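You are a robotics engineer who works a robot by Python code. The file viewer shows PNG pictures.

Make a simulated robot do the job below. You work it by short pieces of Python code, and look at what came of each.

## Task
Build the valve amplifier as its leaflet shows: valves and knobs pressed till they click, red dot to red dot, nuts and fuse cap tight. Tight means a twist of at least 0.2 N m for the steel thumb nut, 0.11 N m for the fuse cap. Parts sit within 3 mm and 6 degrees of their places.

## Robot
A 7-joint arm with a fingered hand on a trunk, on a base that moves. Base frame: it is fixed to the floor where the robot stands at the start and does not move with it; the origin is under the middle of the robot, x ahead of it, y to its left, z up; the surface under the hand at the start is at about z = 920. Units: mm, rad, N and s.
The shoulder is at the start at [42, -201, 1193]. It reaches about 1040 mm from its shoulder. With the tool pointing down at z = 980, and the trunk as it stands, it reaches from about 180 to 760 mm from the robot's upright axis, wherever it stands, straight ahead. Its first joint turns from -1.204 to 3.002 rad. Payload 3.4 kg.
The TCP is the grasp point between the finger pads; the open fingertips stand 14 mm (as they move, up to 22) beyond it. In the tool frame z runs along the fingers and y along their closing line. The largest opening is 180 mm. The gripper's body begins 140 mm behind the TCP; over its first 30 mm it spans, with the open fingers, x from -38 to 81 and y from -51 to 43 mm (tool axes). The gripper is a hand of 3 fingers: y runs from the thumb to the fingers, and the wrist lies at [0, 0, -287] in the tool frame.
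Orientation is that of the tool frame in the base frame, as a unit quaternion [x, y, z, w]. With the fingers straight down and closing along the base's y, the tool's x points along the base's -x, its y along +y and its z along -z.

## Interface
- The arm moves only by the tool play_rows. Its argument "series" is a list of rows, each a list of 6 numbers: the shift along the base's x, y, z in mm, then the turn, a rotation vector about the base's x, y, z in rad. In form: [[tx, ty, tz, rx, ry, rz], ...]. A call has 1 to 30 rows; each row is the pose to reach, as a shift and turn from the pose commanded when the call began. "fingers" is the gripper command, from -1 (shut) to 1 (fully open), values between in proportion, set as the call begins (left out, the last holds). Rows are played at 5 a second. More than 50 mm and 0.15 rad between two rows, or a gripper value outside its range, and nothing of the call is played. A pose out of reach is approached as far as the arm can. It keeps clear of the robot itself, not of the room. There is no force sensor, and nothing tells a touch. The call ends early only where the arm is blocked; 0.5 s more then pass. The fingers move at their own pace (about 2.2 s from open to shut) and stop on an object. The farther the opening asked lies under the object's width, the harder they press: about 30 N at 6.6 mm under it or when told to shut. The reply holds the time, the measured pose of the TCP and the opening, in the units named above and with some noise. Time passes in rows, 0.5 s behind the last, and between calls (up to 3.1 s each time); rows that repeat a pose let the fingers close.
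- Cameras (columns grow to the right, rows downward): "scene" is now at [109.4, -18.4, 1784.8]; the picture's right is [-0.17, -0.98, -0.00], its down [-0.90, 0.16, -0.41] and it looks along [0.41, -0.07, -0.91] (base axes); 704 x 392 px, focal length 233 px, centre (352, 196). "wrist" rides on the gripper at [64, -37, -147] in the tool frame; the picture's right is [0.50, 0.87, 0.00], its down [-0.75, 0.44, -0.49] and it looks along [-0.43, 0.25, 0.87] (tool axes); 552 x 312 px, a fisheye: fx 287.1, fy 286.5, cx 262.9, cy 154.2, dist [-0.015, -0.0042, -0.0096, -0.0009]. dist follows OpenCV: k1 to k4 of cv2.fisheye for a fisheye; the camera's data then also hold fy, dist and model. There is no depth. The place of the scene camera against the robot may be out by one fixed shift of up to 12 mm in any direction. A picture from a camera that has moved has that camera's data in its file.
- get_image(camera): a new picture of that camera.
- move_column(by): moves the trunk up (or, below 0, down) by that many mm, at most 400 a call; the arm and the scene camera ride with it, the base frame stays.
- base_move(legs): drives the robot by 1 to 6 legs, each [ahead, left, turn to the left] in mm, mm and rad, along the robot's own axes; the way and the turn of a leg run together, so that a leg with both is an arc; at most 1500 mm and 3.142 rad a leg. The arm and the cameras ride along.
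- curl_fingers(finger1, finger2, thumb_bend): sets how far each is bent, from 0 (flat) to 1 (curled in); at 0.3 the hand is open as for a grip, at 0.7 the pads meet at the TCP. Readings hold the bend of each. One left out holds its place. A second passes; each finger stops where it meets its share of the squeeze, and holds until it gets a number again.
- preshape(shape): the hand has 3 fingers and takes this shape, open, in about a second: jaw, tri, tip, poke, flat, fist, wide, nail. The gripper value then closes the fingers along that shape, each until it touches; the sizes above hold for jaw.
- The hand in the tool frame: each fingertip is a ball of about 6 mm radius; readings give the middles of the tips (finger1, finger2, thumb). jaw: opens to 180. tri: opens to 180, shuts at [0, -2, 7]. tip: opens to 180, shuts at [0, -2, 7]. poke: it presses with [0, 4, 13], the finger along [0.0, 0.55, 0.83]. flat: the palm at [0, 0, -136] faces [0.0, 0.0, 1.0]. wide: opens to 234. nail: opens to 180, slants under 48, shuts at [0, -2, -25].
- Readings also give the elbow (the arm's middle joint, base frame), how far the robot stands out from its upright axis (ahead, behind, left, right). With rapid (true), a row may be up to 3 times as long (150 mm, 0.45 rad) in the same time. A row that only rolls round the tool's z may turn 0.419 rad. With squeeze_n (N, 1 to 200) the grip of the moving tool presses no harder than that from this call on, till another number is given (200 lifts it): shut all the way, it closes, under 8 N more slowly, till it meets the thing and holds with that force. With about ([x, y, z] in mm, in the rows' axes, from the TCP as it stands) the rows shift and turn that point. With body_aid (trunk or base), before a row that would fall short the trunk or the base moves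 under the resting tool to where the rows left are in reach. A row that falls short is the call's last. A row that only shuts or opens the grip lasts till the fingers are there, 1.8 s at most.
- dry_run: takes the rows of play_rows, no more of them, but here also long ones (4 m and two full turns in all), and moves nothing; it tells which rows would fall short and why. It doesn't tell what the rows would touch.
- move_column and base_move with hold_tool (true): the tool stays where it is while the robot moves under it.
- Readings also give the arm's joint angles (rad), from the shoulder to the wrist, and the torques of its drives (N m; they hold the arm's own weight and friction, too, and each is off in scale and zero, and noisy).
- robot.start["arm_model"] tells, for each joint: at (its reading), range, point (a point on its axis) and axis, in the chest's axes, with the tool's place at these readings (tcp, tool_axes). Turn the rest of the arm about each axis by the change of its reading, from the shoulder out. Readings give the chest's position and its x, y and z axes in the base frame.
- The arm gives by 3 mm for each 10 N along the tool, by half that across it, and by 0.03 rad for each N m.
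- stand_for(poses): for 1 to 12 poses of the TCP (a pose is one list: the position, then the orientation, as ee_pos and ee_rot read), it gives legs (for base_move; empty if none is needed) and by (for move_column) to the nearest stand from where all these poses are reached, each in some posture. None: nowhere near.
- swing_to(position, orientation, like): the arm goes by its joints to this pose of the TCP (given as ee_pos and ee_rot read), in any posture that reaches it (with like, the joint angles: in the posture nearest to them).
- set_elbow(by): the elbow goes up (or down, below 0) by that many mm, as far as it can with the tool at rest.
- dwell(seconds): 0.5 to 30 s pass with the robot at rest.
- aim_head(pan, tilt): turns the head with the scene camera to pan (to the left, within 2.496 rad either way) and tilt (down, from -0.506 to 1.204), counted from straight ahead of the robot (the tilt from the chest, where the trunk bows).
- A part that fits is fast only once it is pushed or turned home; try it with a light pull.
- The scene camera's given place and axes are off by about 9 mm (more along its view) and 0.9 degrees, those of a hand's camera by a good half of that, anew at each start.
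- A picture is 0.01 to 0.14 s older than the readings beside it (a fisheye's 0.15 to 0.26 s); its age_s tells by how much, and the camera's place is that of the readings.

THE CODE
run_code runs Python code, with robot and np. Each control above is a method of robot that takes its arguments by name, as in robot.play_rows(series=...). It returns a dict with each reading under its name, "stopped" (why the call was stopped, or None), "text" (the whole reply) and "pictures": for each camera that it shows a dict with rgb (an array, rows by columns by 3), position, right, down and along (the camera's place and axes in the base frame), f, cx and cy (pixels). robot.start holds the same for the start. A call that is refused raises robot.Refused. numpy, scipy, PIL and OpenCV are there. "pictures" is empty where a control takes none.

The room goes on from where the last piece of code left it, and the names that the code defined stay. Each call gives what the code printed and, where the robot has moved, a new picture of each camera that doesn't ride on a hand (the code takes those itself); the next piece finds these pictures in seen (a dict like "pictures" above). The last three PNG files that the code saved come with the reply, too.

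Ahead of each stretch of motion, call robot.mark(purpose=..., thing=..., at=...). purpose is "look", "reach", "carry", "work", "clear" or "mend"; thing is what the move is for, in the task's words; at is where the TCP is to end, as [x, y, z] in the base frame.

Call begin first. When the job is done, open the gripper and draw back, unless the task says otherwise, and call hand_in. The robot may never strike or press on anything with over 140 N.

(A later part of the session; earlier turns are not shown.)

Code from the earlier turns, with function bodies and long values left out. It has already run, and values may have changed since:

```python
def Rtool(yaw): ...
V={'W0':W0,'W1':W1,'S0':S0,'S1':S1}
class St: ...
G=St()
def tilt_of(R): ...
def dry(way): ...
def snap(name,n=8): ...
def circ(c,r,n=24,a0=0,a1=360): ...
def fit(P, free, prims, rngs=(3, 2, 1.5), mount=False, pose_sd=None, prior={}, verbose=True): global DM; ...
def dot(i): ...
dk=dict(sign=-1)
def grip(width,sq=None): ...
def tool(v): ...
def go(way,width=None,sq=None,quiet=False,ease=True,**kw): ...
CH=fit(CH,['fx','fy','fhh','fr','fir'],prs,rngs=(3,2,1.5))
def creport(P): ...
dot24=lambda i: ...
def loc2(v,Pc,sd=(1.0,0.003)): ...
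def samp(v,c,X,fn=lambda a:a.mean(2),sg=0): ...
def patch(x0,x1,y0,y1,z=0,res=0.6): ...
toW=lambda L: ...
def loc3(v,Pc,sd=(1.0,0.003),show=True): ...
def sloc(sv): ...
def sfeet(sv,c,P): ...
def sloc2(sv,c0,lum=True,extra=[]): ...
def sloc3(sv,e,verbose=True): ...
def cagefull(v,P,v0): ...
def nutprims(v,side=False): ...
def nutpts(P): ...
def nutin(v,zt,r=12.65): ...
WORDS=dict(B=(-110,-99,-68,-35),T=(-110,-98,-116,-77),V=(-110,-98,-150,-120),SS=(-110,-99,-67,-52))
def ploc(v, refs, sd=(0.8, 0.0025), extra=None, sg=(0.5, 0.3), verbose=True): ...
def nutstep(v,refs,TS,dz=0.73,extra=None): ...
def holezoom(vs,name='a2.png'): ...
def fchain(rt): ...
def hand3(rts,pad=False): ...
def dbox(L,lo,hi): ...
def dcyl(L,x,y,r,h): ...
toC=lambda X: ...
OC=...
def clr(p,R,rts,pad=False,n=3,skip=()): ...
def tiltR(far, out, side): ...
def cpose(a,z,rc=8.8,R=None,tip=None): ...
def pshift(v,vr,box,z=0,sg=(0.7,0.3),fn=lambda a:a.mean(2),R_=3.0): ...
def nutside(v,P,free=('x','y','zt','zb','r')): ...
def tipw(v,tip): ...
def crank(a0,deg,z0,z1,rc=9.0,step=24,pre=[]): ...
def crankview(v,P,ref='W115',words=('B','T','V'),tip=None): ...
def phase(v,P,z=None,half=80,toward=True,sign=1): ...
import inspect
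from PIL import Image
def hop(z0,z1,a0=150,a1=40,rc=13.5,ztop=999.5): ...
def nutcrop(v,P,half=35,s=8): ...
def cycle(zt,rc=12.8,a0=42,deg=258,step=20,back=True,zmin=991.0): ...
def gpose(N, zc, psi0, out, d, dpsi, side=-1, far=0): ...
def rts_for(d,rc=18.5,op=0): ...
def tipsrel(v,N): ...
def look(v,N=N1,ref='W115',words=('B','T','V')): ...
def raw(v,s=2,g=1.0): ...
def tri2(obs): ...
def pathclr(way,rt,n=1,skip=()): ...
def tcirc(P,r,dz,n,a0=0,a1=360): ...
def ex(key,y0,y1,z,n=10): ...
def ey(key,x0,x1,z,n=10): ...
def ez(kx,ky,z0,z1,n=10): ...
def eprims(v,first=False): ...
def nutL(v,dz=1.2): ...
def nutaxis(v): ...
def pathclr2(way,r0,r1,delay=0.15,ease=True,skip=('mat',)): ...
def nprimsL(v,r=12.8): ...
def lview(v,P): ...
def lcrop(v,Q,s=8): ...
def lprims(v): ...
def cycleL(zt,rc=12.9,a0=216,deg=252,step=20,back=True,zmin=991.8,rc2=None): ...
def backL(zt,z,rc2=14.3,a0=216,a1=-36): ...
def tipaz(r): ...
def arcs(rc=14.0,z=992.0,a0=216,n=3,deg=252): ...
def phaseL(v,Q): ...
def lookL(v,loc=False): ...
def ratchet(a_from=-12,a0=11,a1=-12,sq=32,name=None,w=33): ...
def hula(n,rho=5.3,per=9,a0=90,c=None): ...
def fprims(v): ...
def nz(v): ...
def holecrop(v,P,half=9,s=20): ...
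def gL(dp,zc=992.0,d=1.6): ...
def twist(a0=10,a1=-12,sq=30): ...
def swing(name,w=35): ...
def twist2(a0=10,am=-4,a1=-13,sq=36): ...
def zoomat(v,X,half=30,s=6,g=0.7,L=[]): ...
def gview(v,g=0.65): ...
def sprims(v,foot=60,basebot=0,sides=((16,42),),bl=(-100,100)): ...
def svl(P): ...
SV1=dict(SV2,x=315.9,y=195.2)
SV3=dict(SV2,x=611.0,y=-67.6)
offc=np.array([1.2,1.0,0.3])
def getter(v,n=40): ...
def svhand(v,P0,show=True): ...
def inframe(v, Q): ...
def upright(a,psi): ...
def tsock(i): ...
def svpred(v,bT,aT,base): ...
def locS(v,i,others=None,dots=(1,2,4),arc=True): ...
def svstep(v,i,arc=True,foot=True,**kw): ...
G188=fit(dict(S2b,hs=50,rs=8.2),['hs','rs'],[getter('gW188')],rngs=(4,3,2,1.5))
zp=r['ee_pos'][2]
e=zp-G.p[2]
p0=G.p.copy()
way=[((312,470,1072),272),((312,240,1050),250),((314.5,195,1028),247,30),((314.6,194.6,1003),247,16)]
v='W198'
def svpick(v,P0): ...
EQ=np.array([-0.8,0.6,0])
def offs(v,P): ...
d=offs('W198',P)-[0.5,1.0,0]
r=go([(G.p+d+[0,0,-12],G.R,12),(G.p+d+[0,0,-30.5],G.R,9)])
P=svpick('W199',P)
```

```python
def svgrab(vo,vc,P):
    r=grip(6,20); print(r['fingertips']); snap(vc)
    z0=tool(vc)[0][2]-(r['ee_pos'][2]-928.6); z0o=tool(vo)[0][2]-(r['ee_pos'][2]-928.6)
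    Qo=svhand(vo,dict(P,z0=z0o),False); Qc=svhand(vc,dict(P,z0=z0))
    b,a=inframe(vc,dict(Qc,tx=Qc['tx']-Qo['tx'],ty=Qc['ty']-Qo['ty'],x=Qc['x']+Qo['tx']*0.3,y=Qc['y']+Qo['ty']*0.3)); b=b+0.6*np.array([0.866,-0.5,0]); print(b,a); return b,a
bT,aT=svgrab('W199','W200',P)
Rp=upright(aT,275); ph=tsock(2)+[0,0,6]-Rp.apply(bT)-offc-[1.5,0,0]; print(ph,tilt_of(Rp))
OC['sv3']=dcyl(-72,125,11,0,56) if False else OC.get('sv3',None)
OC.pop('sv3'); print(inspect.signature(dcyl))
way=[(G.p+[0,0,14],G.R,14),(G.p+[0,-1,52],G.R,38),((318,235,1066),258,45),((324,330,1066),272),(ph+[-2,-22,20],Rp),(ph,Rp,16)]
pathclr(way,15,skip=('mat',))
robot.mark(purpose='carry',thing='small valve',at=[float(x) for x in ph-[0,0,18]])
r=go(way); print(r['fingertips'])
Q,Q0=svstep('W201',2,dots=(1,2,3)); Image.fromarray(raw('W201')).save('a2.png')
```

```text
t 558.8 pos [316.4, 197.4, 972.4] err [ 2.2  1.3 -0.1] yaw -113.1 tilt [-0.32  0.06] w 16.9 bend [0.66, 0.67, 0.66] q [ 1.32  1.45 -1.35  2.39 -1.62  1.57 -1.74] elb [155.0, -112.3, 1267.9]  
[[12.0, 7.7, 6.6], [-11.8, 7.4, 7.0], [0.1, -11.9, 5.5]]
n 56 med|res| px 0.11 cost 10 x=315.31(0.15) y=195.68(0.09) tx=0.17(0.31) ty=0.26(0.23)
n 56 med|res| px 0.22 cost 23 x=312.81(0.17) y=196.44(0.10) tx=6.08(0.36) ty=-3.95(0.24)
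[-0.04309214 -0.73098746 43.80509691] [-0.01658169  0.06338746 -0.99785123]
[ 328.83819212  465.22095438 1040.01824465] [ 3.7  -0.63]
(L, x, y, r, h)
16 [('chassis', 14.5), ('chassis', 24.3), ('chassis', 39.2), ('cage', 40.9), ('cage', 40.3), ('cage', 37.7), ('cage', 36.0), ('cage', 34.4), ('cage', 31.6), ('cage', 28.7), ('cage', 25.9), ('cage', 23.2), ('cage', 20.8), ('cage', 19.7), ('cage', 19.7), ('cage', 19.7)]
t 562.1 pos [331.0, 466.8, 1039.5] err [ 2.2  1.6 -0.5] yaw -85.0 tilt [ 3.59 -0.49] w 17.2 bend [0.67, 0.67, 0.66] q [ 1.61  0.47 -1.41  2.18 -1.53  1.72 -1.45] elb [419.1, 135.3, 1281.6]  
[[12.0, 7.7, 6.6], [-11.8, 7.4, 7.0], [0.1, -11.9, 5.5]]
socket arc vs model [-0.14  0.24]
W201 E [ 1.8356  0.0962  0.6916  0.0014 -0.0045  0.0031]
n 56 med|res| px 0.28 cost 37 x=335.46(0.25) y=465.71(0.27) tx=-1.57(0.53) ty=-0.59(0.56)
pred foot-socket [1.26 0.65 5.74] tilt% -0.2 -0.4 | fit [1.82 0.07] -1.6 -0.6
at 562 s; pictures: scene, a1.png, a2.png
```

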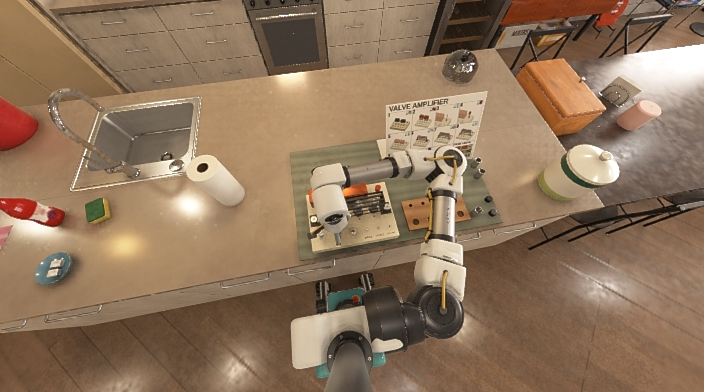

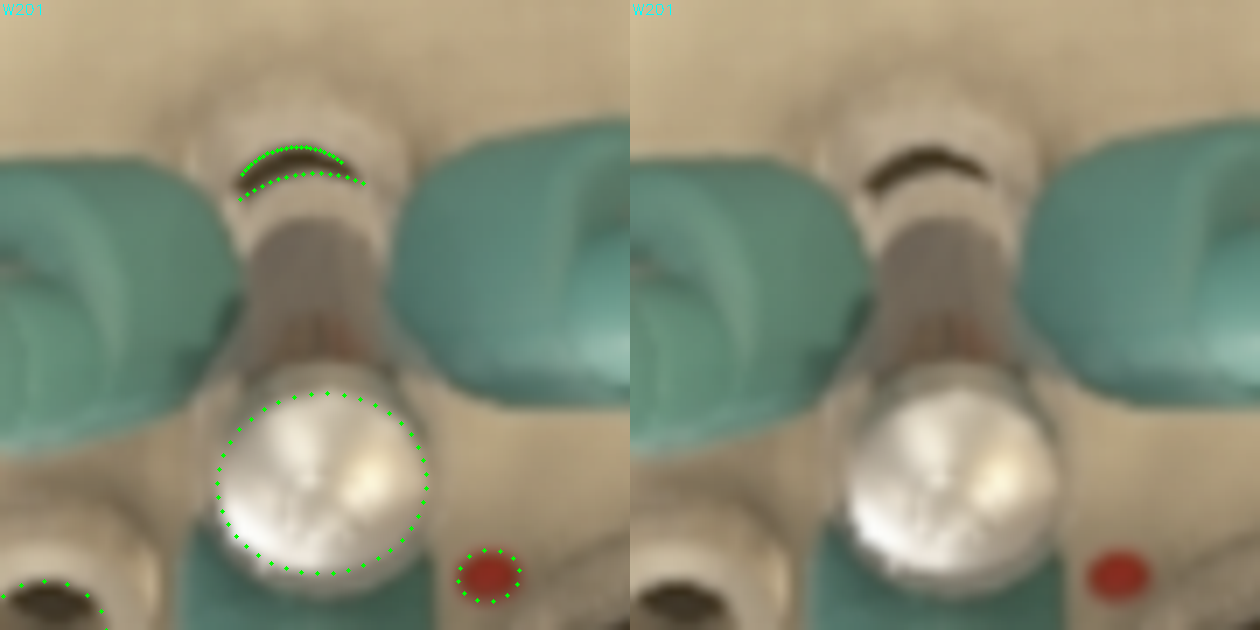

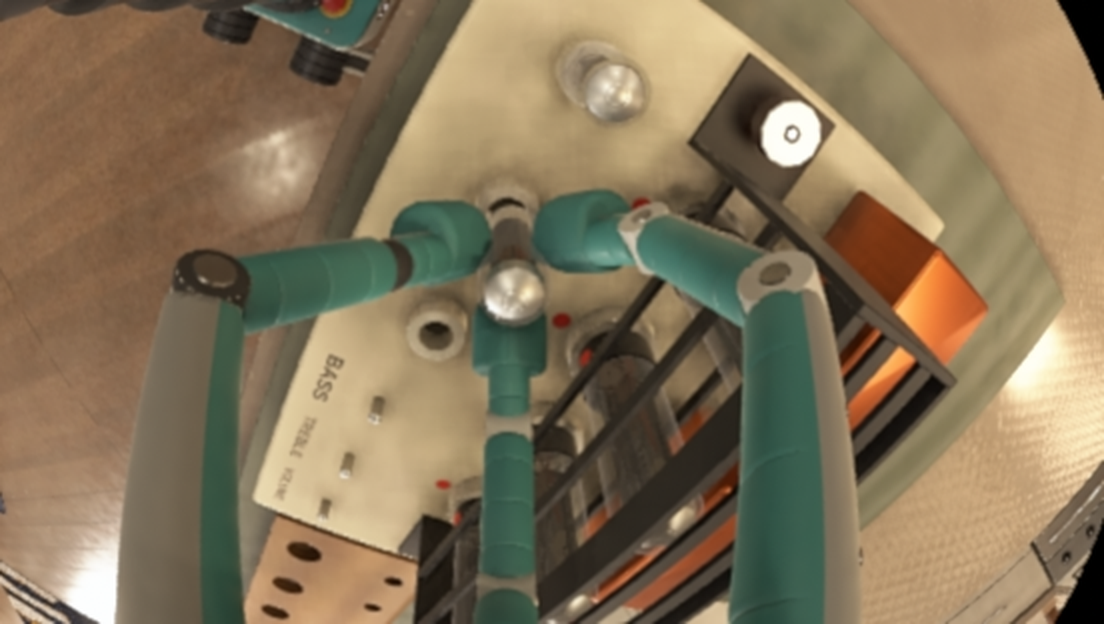

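```python
bT,aT=inframe('W201',Q); bT=bT+0.6*np.array([0.866,-0.5,0]); S=tsock(2)
r=go([(G.p+[-1.1,-0.5,-4.2],G.R,2.2)]); Q,Q0=svstep('W202',2,arc=False,foot=False,dots=(1,3))
```

```text
t 563.1 pos [330.6, 465.4, 1035.9] err [2.9 0.7 0.1] yaw -85.2 tilt [ 3.67 -0.41] w 17.2 bend [0.67, 0.67, 0.66] q [ 1.6   0.48 -1.41  2.18 -1.54  1.72 -1.45] elb [418.1, 132.9, 1278.4]  
W202 E [ 0.9122  0.5492 -0.2136  0.0032 -0.0032  0.0028]
n 40 med|res| px 0.25 cost 20 x=332.91(0.53) y=465.66(0.56) tx=-1.05(1.06) ty=-1.11(1.11)
pred foot-socket [-0.89  0.26  1.63] tilt% -1.4 -0.6 | fit [-0.74  0.03] -1.1 -1.1
at 563 s; pictures: scene, a1.png
```

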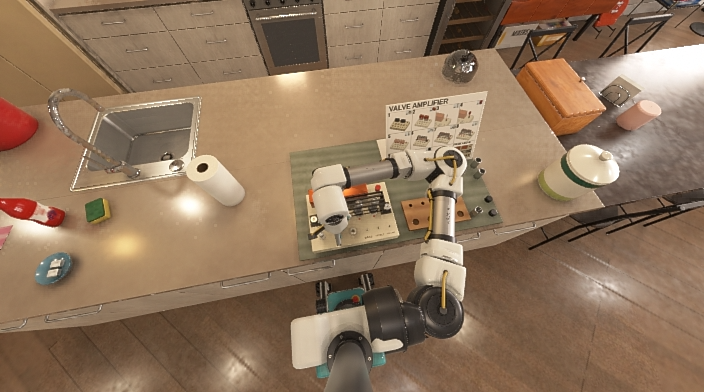

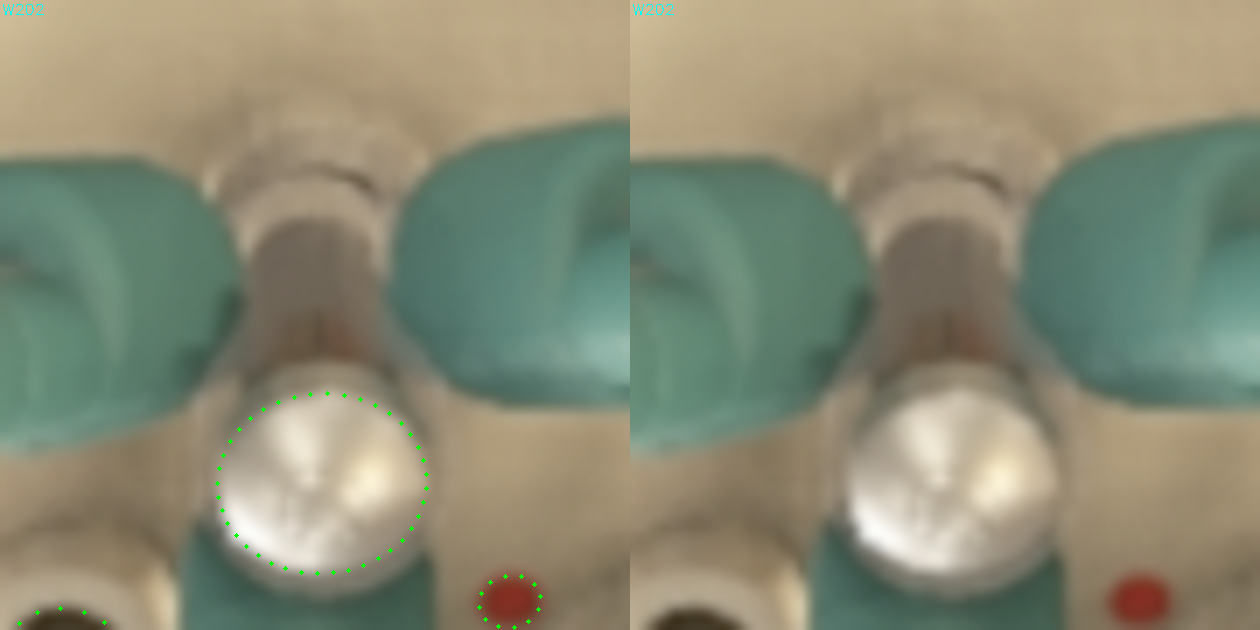

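```python
r=go([(G.p+[0.6,0,-0.3],G.R),(G.p+[0.6,0,-7.0],G.R,1.6)]); print(r['joint torques']); Q,Q0=svstep('W203',2,arc=False,foot=False,dots=(1,3))
```

```text
t 564.7 pos [330.5, 465.5, 1029.3] err [2.2 0.8 0.5] yaw -85.0 tilt [ 3.59 -0.49] w 16.7 bend [0.67, 0.67, 0.66] q [ 1.59  0.48 -1.42  2.19 -1.55  1.72 -1.45] elb [416.2, 133.0, 1276.5]  
[21.25, -0.19, 4.96, -0.54, 0.5, 0.07, 0.06]
W203 E [ 1.7101  1.2248 -0.4861  0.0014 -0.0045  0.0013]
n 40 med|res| px 0.26 cost 17 x=333.24(0.52) y=466.11(0.52) tx=-1.82(1.04) ty=-0.75(1.03)
pred foot-socket [-0.3   0.55 -3.96] tilt% -1.6 -0.6 | fit [-0.41  0.47] -1.8 -0.8
at 565 s; pictures: scene, a1.png
```

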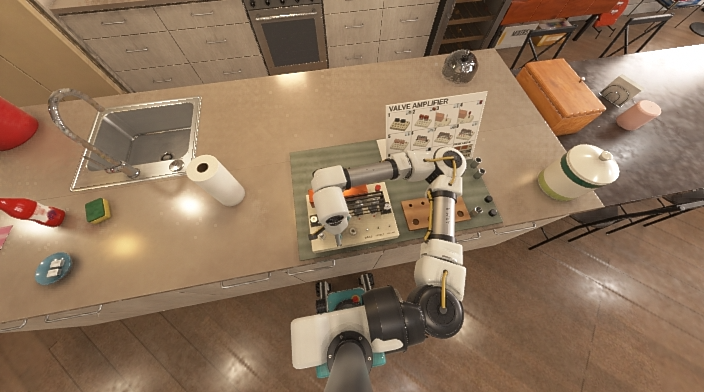

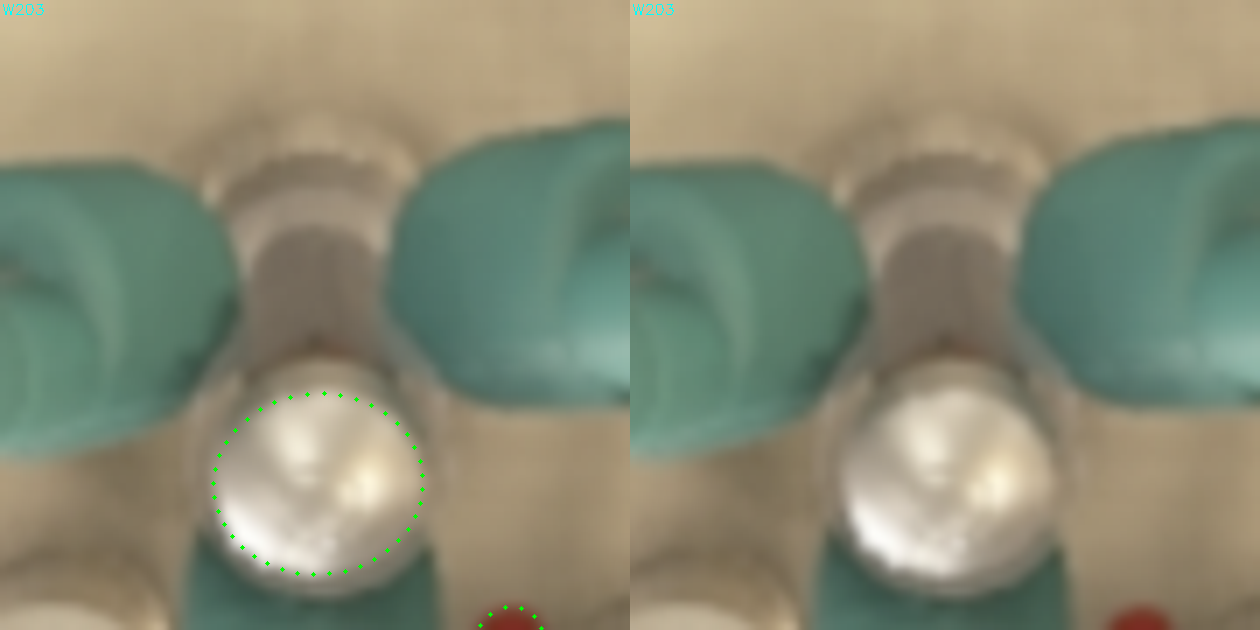

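```python
def press_pull(zseat,thing,force=7.3,pull=3.2,step=2.2):
    robot.mark(purpose='work',thing=thing,at=[float(G.p[0]),float(G.p[1]),float(zseat)])
    p=G.p.copy(); p[2]=zseat-force; r=go([(p,G.R,step)]); zp=r['ee_pos'][2]; print('pressed at',zp,'expected',zseat,r['joint torques'])
    if abs(zp-zseat)<1.6:
        p=G.p.copy(); p[2]=zp+pull; r=go([(p,G.R,4)]); print('pull: rose',round(r['ee_pos'][2]-zp,1),r['joint torques']); return True
    return False
ok=press_pull(1020.5,'small valve'); Q,Q0=svstep('W204',2,arc=False,foot=False,dots=(1,3))
```

```text
t 566.9 pos [331.1, 466.9, 1020.9] err [2.8 2.2 7.7] yaw -85.0 tilt [ 3.74 -0.32] w 19.9 bend [0.67, 0.67, 0.66] q [ 1.57  0.48 -1.44  2.19 -1.57  1.71 -1.45] elb [417.5, 131.6, 1271.5]  
pressed at 1020.9 expected 1020.5 [16.06, -1.4, 1.58, -0.51, -0.13, -0.14, 0.19]
t 568.0 pos [331.5, 465.8, 1022.1] err [ 3.2  1.1 -2. ] yaw -85.0 tilt [ 3.43 -0.5 ] w 19.9 bend [0.67, 0.67, 0.66] q [ 1.58  0.48 -1.43  2.19 -1.57  1.71 -1.45] elb [419.7, 132.1, 1268.9]  
pull: rose 1.2 [25.9, -0.42, 7.07, -1.6, 0.76, 0.25, 0.18]
W204 E [ 0.3543  0.576  -0.5711  0.0024 -0.0011  0.0028]
n 39 med|res| px 0.37 cost 31 x=334.30(0.82) y=465.44(0.71) tx=0.25(1.64) ty=-1.77(1.42)
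pred foot-socket [  0.04   0.3  -11.51] tilt% -1.3 -0.6 | fit [ 0.65 -0.19] 0.3 -1.8
at 568 s; pictures: scene, a1.png
```

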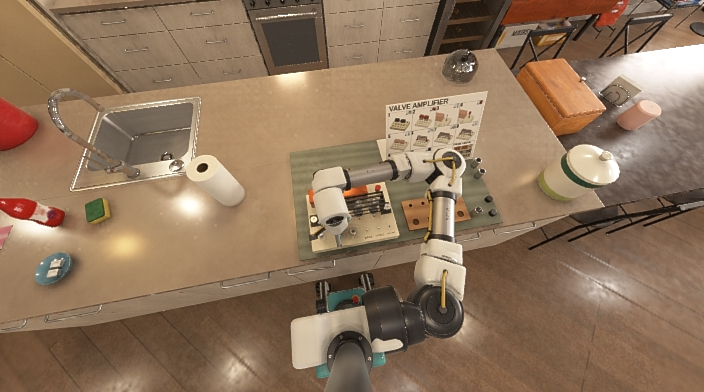

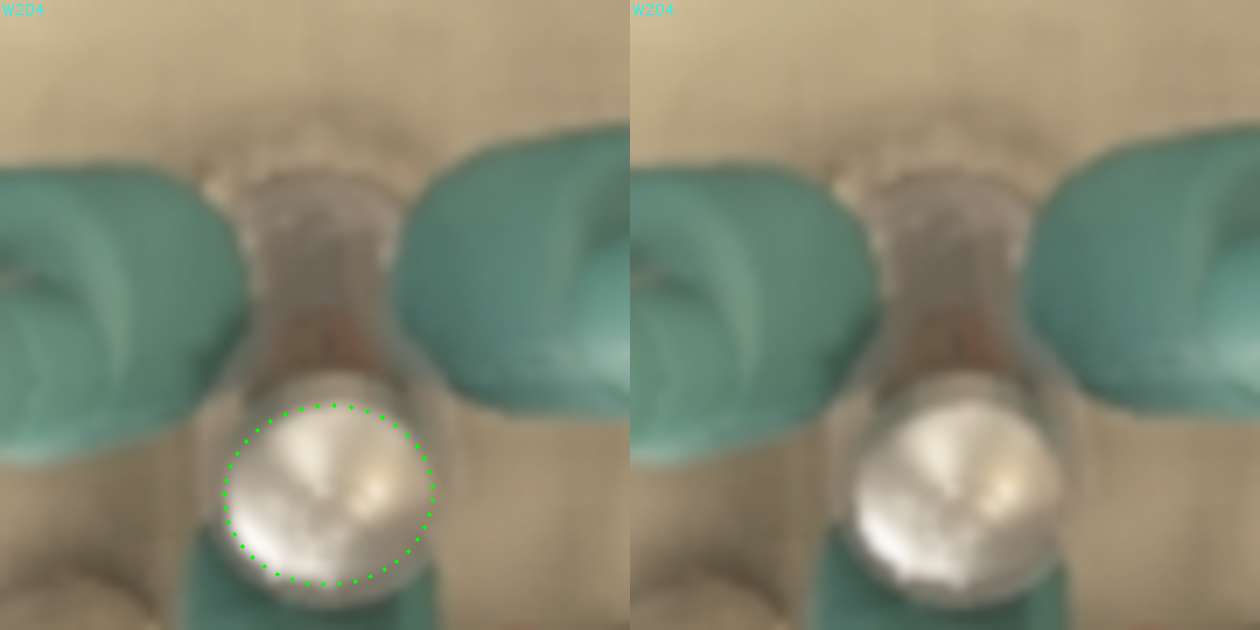

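```python
p0=G.p.copy(); robot.mark(purpose='clear',thing='small valve',at=[float(x) for x in p0+[0,0,36]])
r=go([(p0+[0,0,-1.5],G.R),(p0+[0,0,-1.5],G.R),(p0+[0,0,8],G.R),(p0+[-1,-1,35],Rtool(275),14)],width=36,ease=False)
robot.mark(purpose='reach',thing='small valve',at=[611.0,-67.6,973.0])
way=[((320,410,1075),272),((345,215,1072),255),((470,40,1060),228),((600,-62,1030),207),((610,-68.5,1003),205,16)]
pathclr(way,24,skip=('mat',)); dry(way)
r=go(way,width=37,sq=20)
v='W205'; snap(v); Image.fromarray(raw(v)).save('a2.png'); P=svpick(v,SV3); print(offs(v,P))
```

```text
t 569.5 pos [330.8, 465.2, 1059.2] err [3.5 1.5 0.1] yaw -85.0 tilt [-0.09  0.24] w 36.2 bend [0.62, 0.62, 0.62] q [ 1.61  0.49 -1.37  2.14 -1.45  1.74 -1.5 ] elb [413.6, 129.2, 1282.5]  
21 [('cage', 23.6), ('cage', 29.4), ('cage', 25.3), ('cage', 21.4), ('cage', 17.5), ('cage', 13.8), ('cage', 26.7), ('cage', 62.3), ('cage', 103.0), ('chassis', 130.5), ('chassis', 159.2), ('chassis', 187.2), ('chassis', 205.5), ('chassis', 225.7), ('chassis', 247.3), ('chassis', 270.5), ('chassis', 270.3), ('chassis', 270.8), ('chassis', 270.9), ('chassis', 270.9), ('chassis', 270.9)]
21 every row is in reach
fingertips at the last pose, as now bent (base frame): [[636.0, -69.0, 996.0], [597.0, -87.0, 996.0], [601.0, -46.0, 996.0]]
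t 573.8 pos [612.1, -66.4, 1004.4] err [2.1 2.1 1.4] yaw -154.7 tilt [0.06 0.25] w 38.5 bend [0.62, 0.62, 0.61] q [ 1.48  1.17 -1.31  1.05 -1.69  1.68 -2.08] elb [253.9, -71.6, 1257.9]  
n 70 med|res| px 0.19 cost 30 x=610.69(0.05) y=-66.49(0.05)
TCP [ 611.5  -67.7 1003.4] valve in tool [-0.24 -1.49  0.  ]
[-0.38319063  2.12698809  0.        ]
at 574 s; pictures: scene, a2.png, a1.png
```

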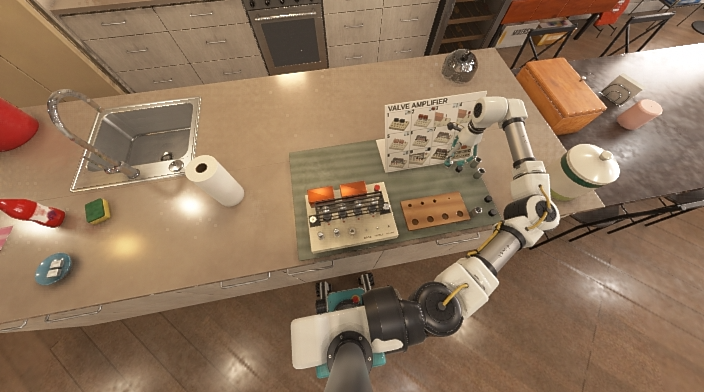

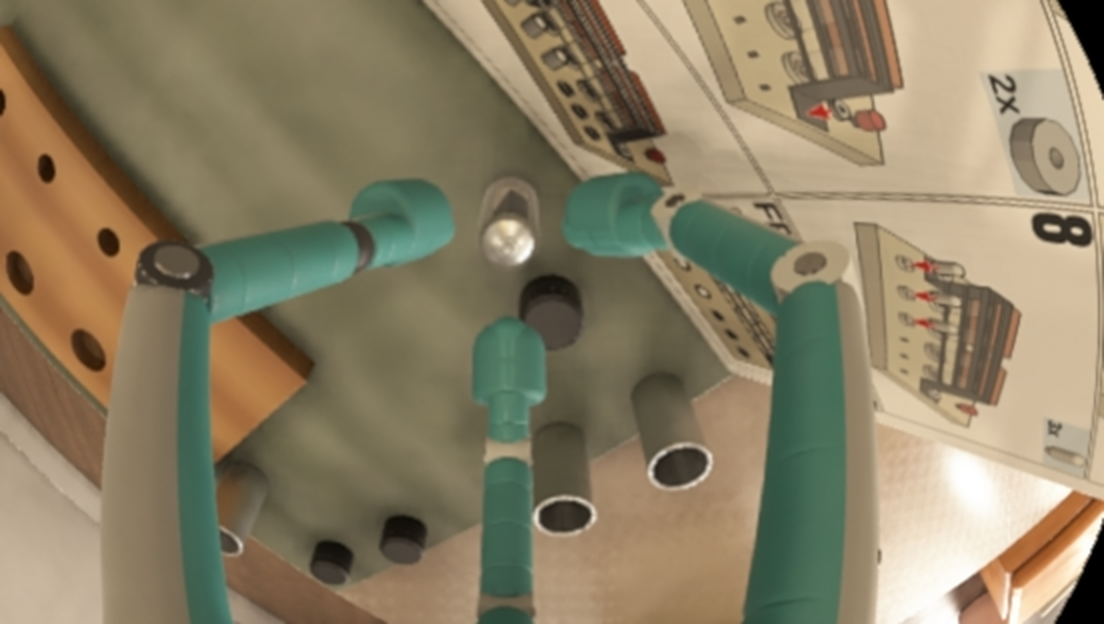

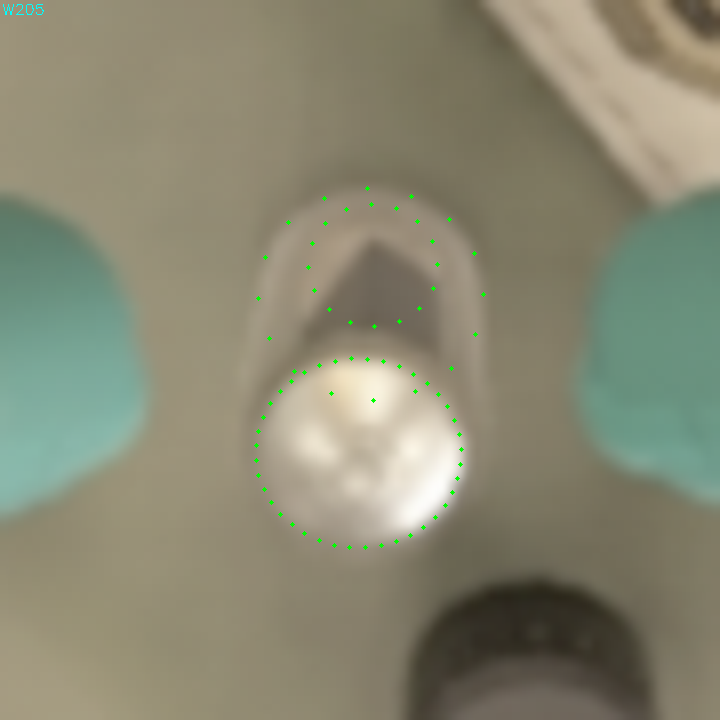

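```python
EQ=np.array([-1.1,1.5,0]); d=offs('W205',P); print(d)
r=go([(G.p+d+[0,0,-12],G.R,12),(G.p+d+[0,0,-31],G.R,9)])
P=svpick('W206',P); print(offs('W206',P))
```

```text
[-0.49760733  3.06874047  0.        ]
t 575.3 pos [611.6, -64.8, 971.1] err [ 2.1  0.6 -0.9] yaw -154.7 tilt [0.06 0.25] w 38.5 bend [0.62, 0.62, 0.61] q [ 1.42  1.18 -1.32  1.06 -1.68  1.62 -2.07] elb [252.4, -73.1, 1246.0]  
n 72 med|res| px 0.23 cost 30 x=609.41(0.04) y=-66.05(0.04)
TCP [609.7 -66.1 971.2] valve in tool [-0.26 -0.15 -0.  ]
[0.0501489  1.85343028 0.        ]
at 575 s; pictures: scene, a1.png
```

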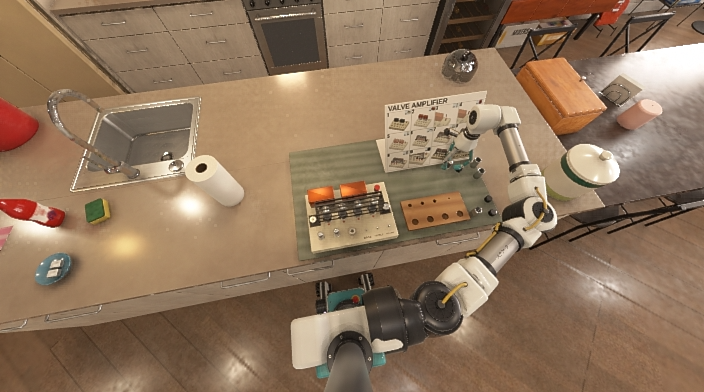

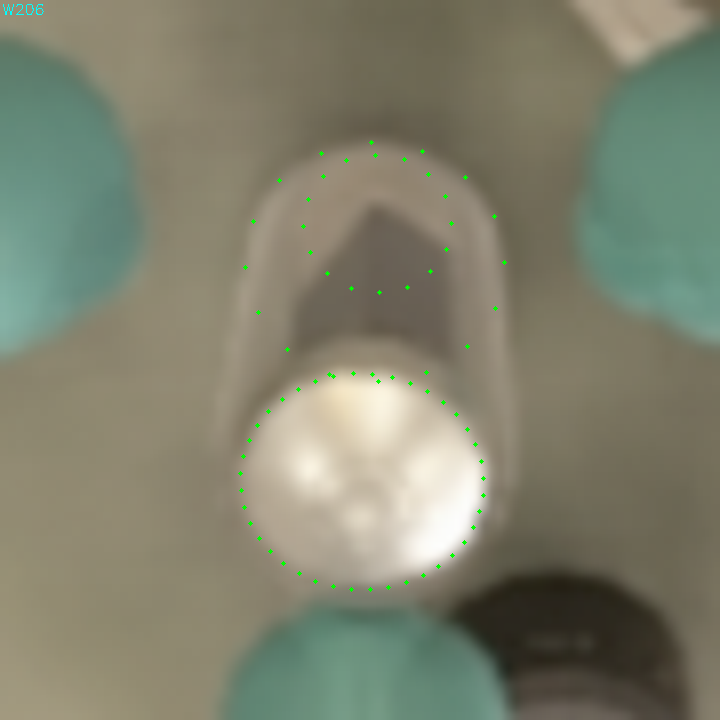

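```python
r=go([(G.p+[0,1.6,1.0],G.R)],ease=False); P=svpick('W207',P); print(offs('W207',P))
bT,aT=svgrab('W207','W208',P)
Rp=upright(aT,275); ph=tsock(1)+[0,0,6.5]-Rp.apply(bT)-offc-[2.0,0.3,0]; print(ph,tilt_of(Rp))
way=[(G.p+[0,0,14],G.R,14),(G.p+[-8,4,55],G.R,42),((470,55,1062),230,48),((340,215,1068),260,48),(ph+[-2,-40,22],Rp,48),(ph,Rp,22)]
pathclr(way,15,skip=('mat',)); dry(way)
```

```text
t 576.8 pos [611.6, -63.3, 973.2] err [2.1 0.5 0.2] yaw -154.7 tilt [0.17 0.27] w 38.5 bend [0.62, 0.62, 0.61] q [ 1.43  1.18 -1.32  1.06 -1.68  1.62 -2.06] elb [250.6, -72.8, 1251.4]  
n 72 med|res| px 0.13 cost 22 x=608.47(0.04) y=-66.90(0.04)
TCP [610.3 -63.8 973.5] valve in tool [-2.95  2.04 -0.01]
[-1.4402841  -1.28022519  0.        ]
t 578.0 pos [611.5, -63.3, 973.2] err [2.  0.5 0.2] yaw -154.7 tilt [0.06 0.25] w 18.3 bend [0.67, 0.67, 0.66] q [ 1.43  1.18 -1.32  1.06 -1.68  1.62 -2.06] elb [250.6, -72.8, 1251.4]  
[[11.5, 8.0, 7.1], [-11.3, 6.9, 7.1], [0.3, -11.6, 6.0]]
n 56 med|res| px 0.14 cost 21 x=608.25(0.13) y=-66.87(0.11) tx=0.12(0.29) ty=-0.63(0.27)
n 55 med|res| px 0.19 cost 19 x=608.44(0.17) y=-65.27(0.13) tx=2.65(0.37) ty=-2.35(0.29)
[-1.757172    0.49363664 44.59700488] [ 0.01601845  0.02392497 -0.99958542]
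[ 334.03884743  405.46438302 1041.35650655] [1.29 1.03]
21 [('chassis', 265.1), ('chassis', 273.4), ('chassis', 247.5), ('chassis', 223.1), ('chassis', 200.7), ('cage', 179.3), ('cage', 151.5), ('chassis', 127.7), ('cage', 96.2), ('cage', 58.8), ('cage', 33.1), ('cage', 22.6), ('cage', 23.7), ('cage', 25.0), ('cage', 26.2), ('cage', 23.4), ('cage', 20.7), ('cage', 18.3), ('cage', 17.3), ('cage', 17.3), ('cage', 17.3)]
21 every row is in reach
fingertips at the last pose, as now bent (base frame): [[342.0, 419.0, 1035.0], [344.0, 395.0, 1034.0], [324.0, 406.0, 1035.0]]
at 578 s; pictures: scene, a1.png
```

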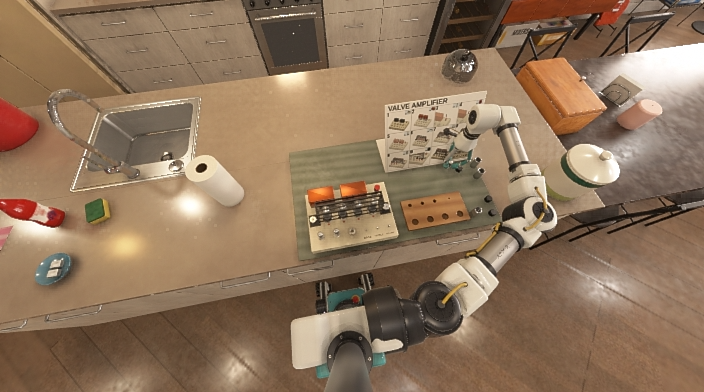

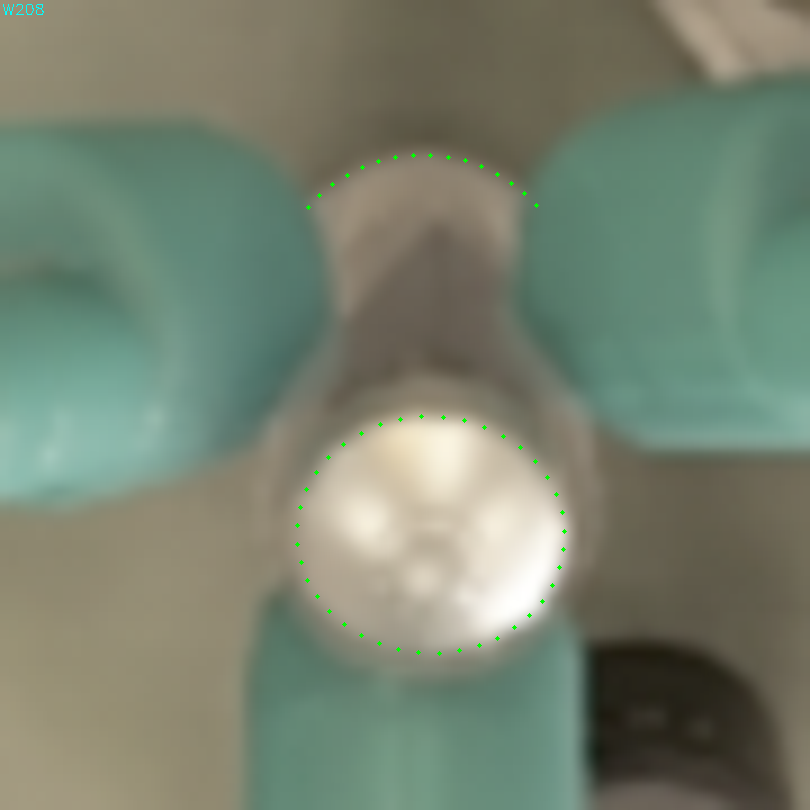

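```python
robot.mark(purpose='carry',thing='small valve',at=[float(x) for x in ph-[0,0,18]])
r=go(way); print(r['fingertips'])
snap('W209'); Image.fromarray(raw('W209')).save('a2.png')
def locS(v,i,others=None,dots=(1,2,4),arc=True):
    V[v].pop('E',None); S=tsock(i); a0=np.degrees(np.arctan2(*(V[v]['position'][:2]-S[:2])[::-1]))
    ex_=[((lambda j:lambda P:dot(j)(CH))(j),dk) for j in dots]; refs=[('W115',WORDS[k],0) for k in ('B','T')]
    pr=[(v,f,o_) for f,o_ in ex_]
    fit({},[],pr,rngs=(5,3,2,1.5),pose_sd=(1.5,0.003),verbose=False); V[v]['E']=G.last[1][v]
    ploc(v,refs,sd=(1.5,0.003),extra=ex_)
    if arc:
        pa=[(v,lambda P:circ([P['x'],P['y'],S[2]],CH['tir'],24,a0-50,a0+50),dict(dk,usemask=False))]
        Pa=fit(dict(x=S[0],y=S[1]),['x','y'],pa,rngs=(2,1.5,1.2),verbose=False); print('socket arc vs model',np.round([Pa['x']-S[0],Pa['y']-S[1]],2))
        pr+=[(v,lambda P:circ(S,CH['tir'],24,a0-50,a0+50),dict(dk,usemask=False))]
    return pr
Q,Q0=svstep('W209',1,dots=(2,4))
```

```text
t 582.3 pos [334.2, 406.7, 1043.0] err [0.2 1.2 1.6] yaw -84.9 tilt [0.84 1.09] w 19.0 bend [0.67, 0.67, 0.66] q [ 1.57  0.69 -1.35  2.24 -1.48  1.73 -1.6 ] elb [381.7, 61.1, 1268.6]  
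[[12.0, 6.7, 7.1], [-12.0, 6.0, 5.9], [0.3, -11.6, 6.0]]
ploc W209 [1.986  0.9795 0.7371 0.0008 0.0002 0.002 ] res [-0.06  0.06  0.03  0.01]
socket arc vs model [-0.52  0.16]
n 56 med|res| px 0.18 cost 27 x=337.71(0.21) y=405.81(0.18) tx=-0.34(0.44) ty=-0.11(0.39)
pred foot-socket [-1.61  0.26  7.97] tilt% 0.6 0.0 | fit [-1.17 -0.05] -0.3 -0.1
at 582 s; pictures: scene, a2.png, a1.png
```

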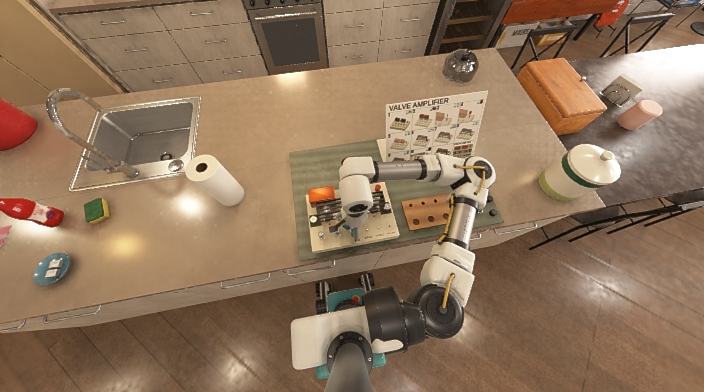

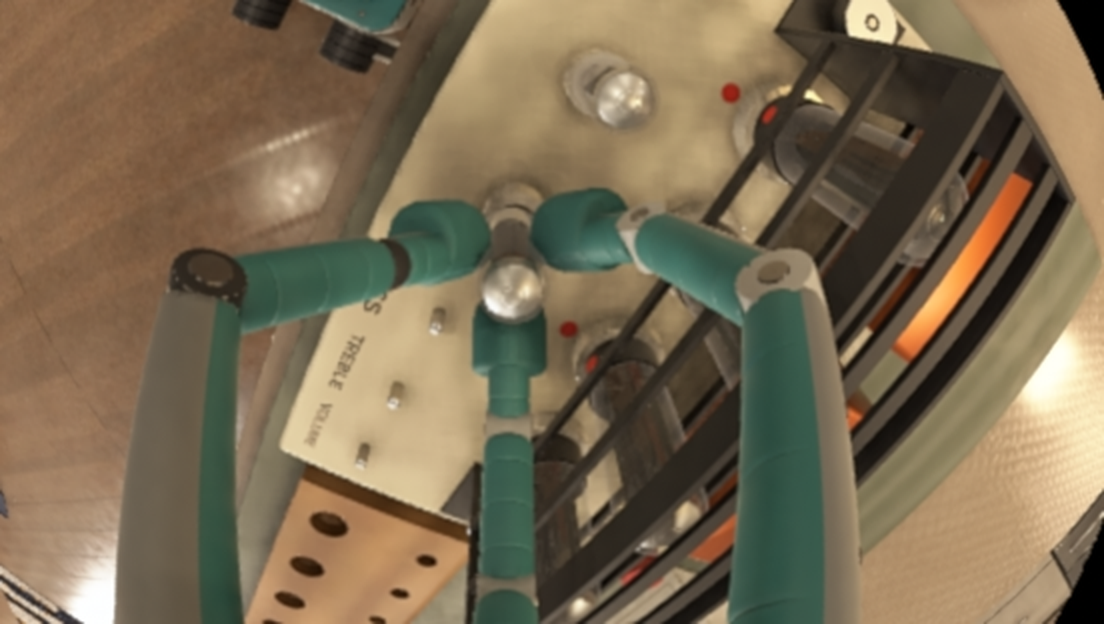

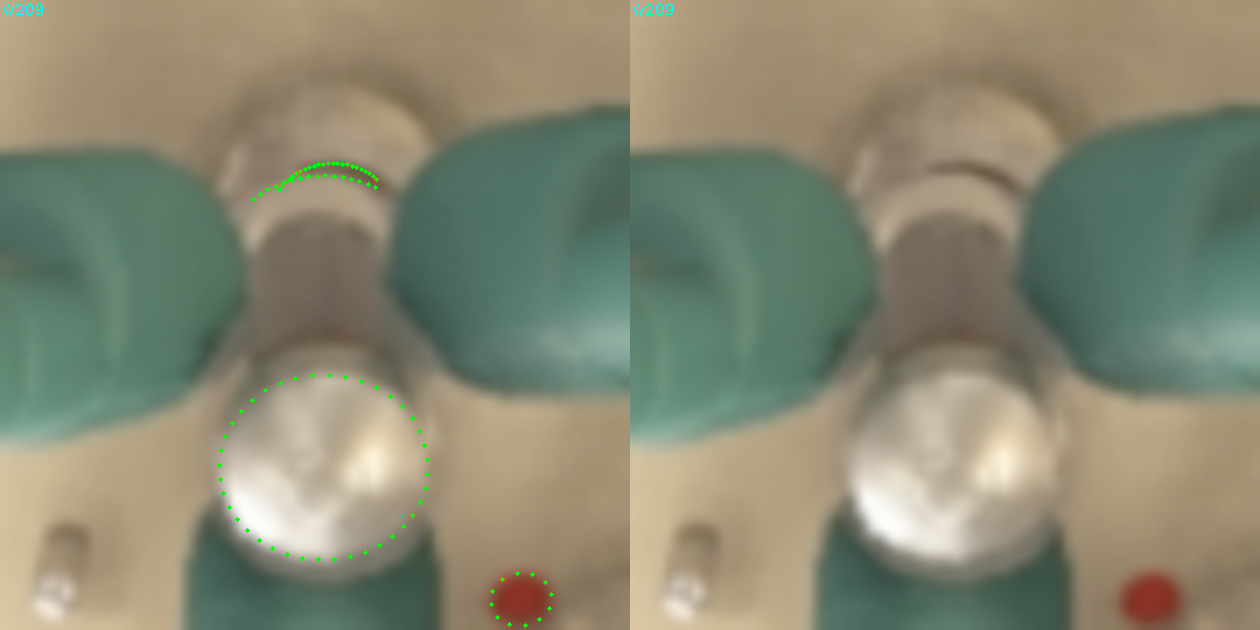

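```python
bT,aT=inframe('W209',Q); bT=bT+0.6*np.array([0.866,-0.5,0]); S=tsock(1)
r=go([(G.p+[1.1,-0.3,-5.6],G.R,2.4)]); Q,Q0=svstep('W210',1,arc=False,foot=False,dots=(2,4))
```

```text
t 583.8 pos [336.8, 405.4, 1036.8] err [1.7 0.2 1. ] yaw -84.9 tilt [0.84 1.09] w 19.0 bend [0.67, 0.67, 0.66] q [ 1.56  0.7  -1.35  2.25 -1.49  1.72 -1.61] elb [381.6, 56.6, 1265.5]  
ploc W210 [ 1.4026  1.914   0.1278  0.0016 -0.0009  0.001 ] res [-0.08 -0.07  0.11  0.07]
n 40 med|res| px 0.27 cost 20 x=338.52(0.53) y=405.55(0.56) tx=-0.05(1.06) ty=-0.63(1.12)
pred foot-socket [-0.52 -0.07  1.5 ] tilt% -0.4 -0.1 | fit [-0.37 -0.31] -0.0 -0.6
at 584 s; pictures: scene, a1.png
```

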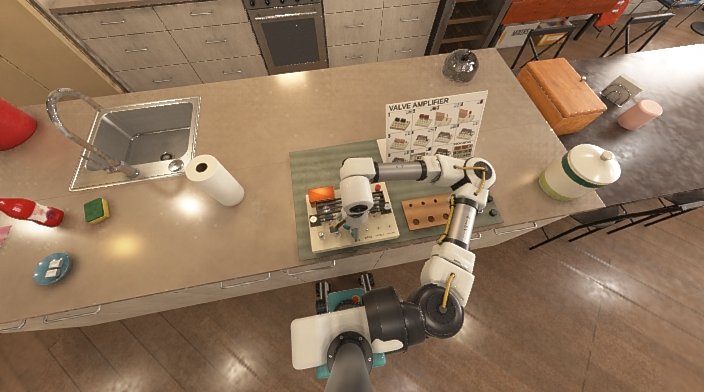

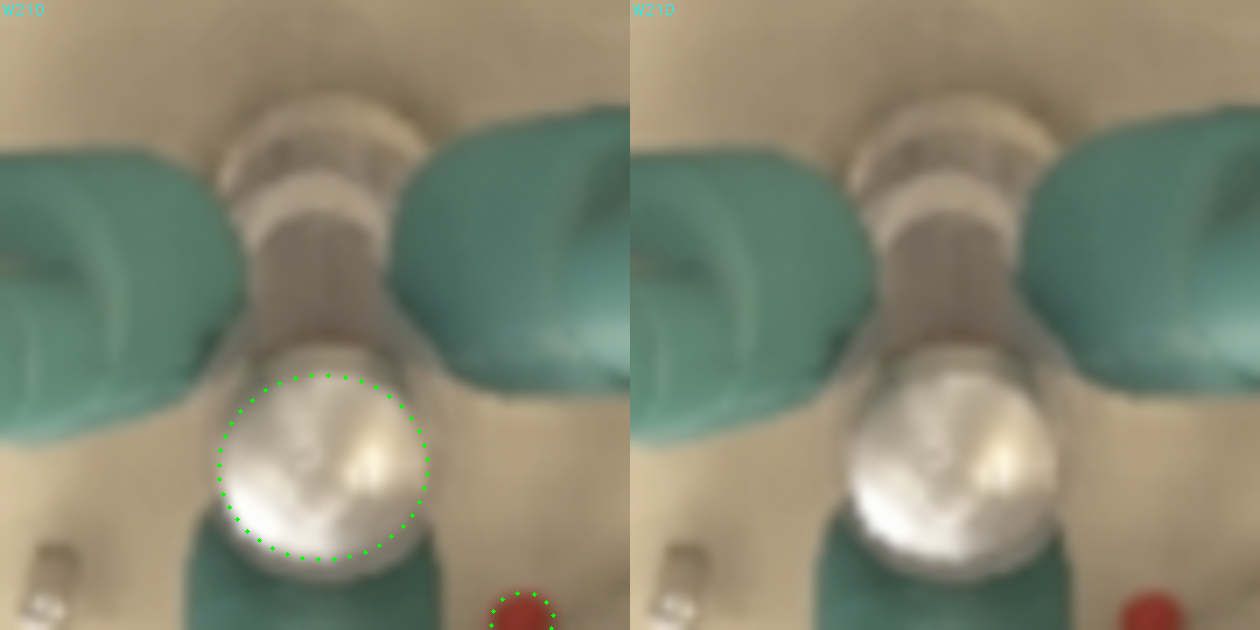

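```python
r=go([(G.p+[0.2,0,-7.0],G.R,1.6)]); print(r['joint torques']); Q,Q0=svstep('W211',1,arc=False,foot=False,dots=(2,4))
if r['ee_pos'][2]-G.p[2]<2.0:
    ok=press_pull(1021.6,'small valve'); Q,Q0=svstep('W212',1,arc=False,foot=False,dots=(2,4)); Image.fromarray(raw('W212')).save('a2.png')
```

```text
t 585.4 pos [337.7, 405.4, 1029.4] err [2.4 0.2 0.6] yaw -84.9 tilt [0.84 1.09] w 19.0 bend [0.67, 0.67, 0.66] q [ 1.55  0.7  -1.36  2.25 -1.51  1.72 -1.61] elb [381.4, 55.2, 1257.3]  
[20.69, -0.61, 4.89, -0.4, 0.49, 0.12, 0.12]
ploc W211 [ 1.1213  1.3446 -0.1482  0.0003 -0.0015  0.0009] res [-0.01 -0.06  0.01  0.02]
n 40 med|res| px 0.25 cost 22 x=339.74(0.52) y=405.41(0.58) tx=-0.38(1.03) ty=-0.78(1.15)
pred foot-socket [ 0.8  -0.17 -4.46] tilt% -0.5 -0.1 | fit [ 0.85 -0.45] -0.4 -0.8
t 587.5 pos [337.9, 407.2, 1020.4] err [2.6 2.  6.1] yaw -85.0 tilt [1.08 1.18] w 19.1 bend [0.67, 0.67, 0.66] q [ 1.53  0.7  -1.37  2.25 -1.53  1.71 -1.61] elb [379.8, 57.5, 1253.6]  
pressed at 1020.4 expected 1021.6 [14.73, 0.03, 1.55, -0.07, 0.21, -0.33, 0.19]
t 588.6 pos [336.9, 405.7, 1022.8] err [ 1.6  0.5 -0.8] yaw -84.9 tilt [0.77 1.01] w 19.4 bend [0.67, 0.67, 0.66] q [ 1.53  0.7  -1.37  2.25 -1.52  1.71 -1.61] elb [381.9, 56.7, 1255.8]  
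pull: rose 2.4 [23.19, 0.04, 6.79, -1.42, 0.66, 0.1, 0.15]
ploc W212 [ 0.4649  1.384   0.5624  0.001  -0.0007 -0.0006] res [-0.06 -0.09  0.06  0.06]
n 38 med|res| px 0.29 cost 22 x=339.66(0.64) y=404.77(0.57) tx=0.62(1.28) ty=-0.80(1.13)
pred foot-socket [  0.38  -0.83 -12.36] tilt% -0.3 -0.2 | fit [ 0.77 -1.09] 0.6 -0.8
at 589 s; pictures: scene, a1.png, a2.png
```

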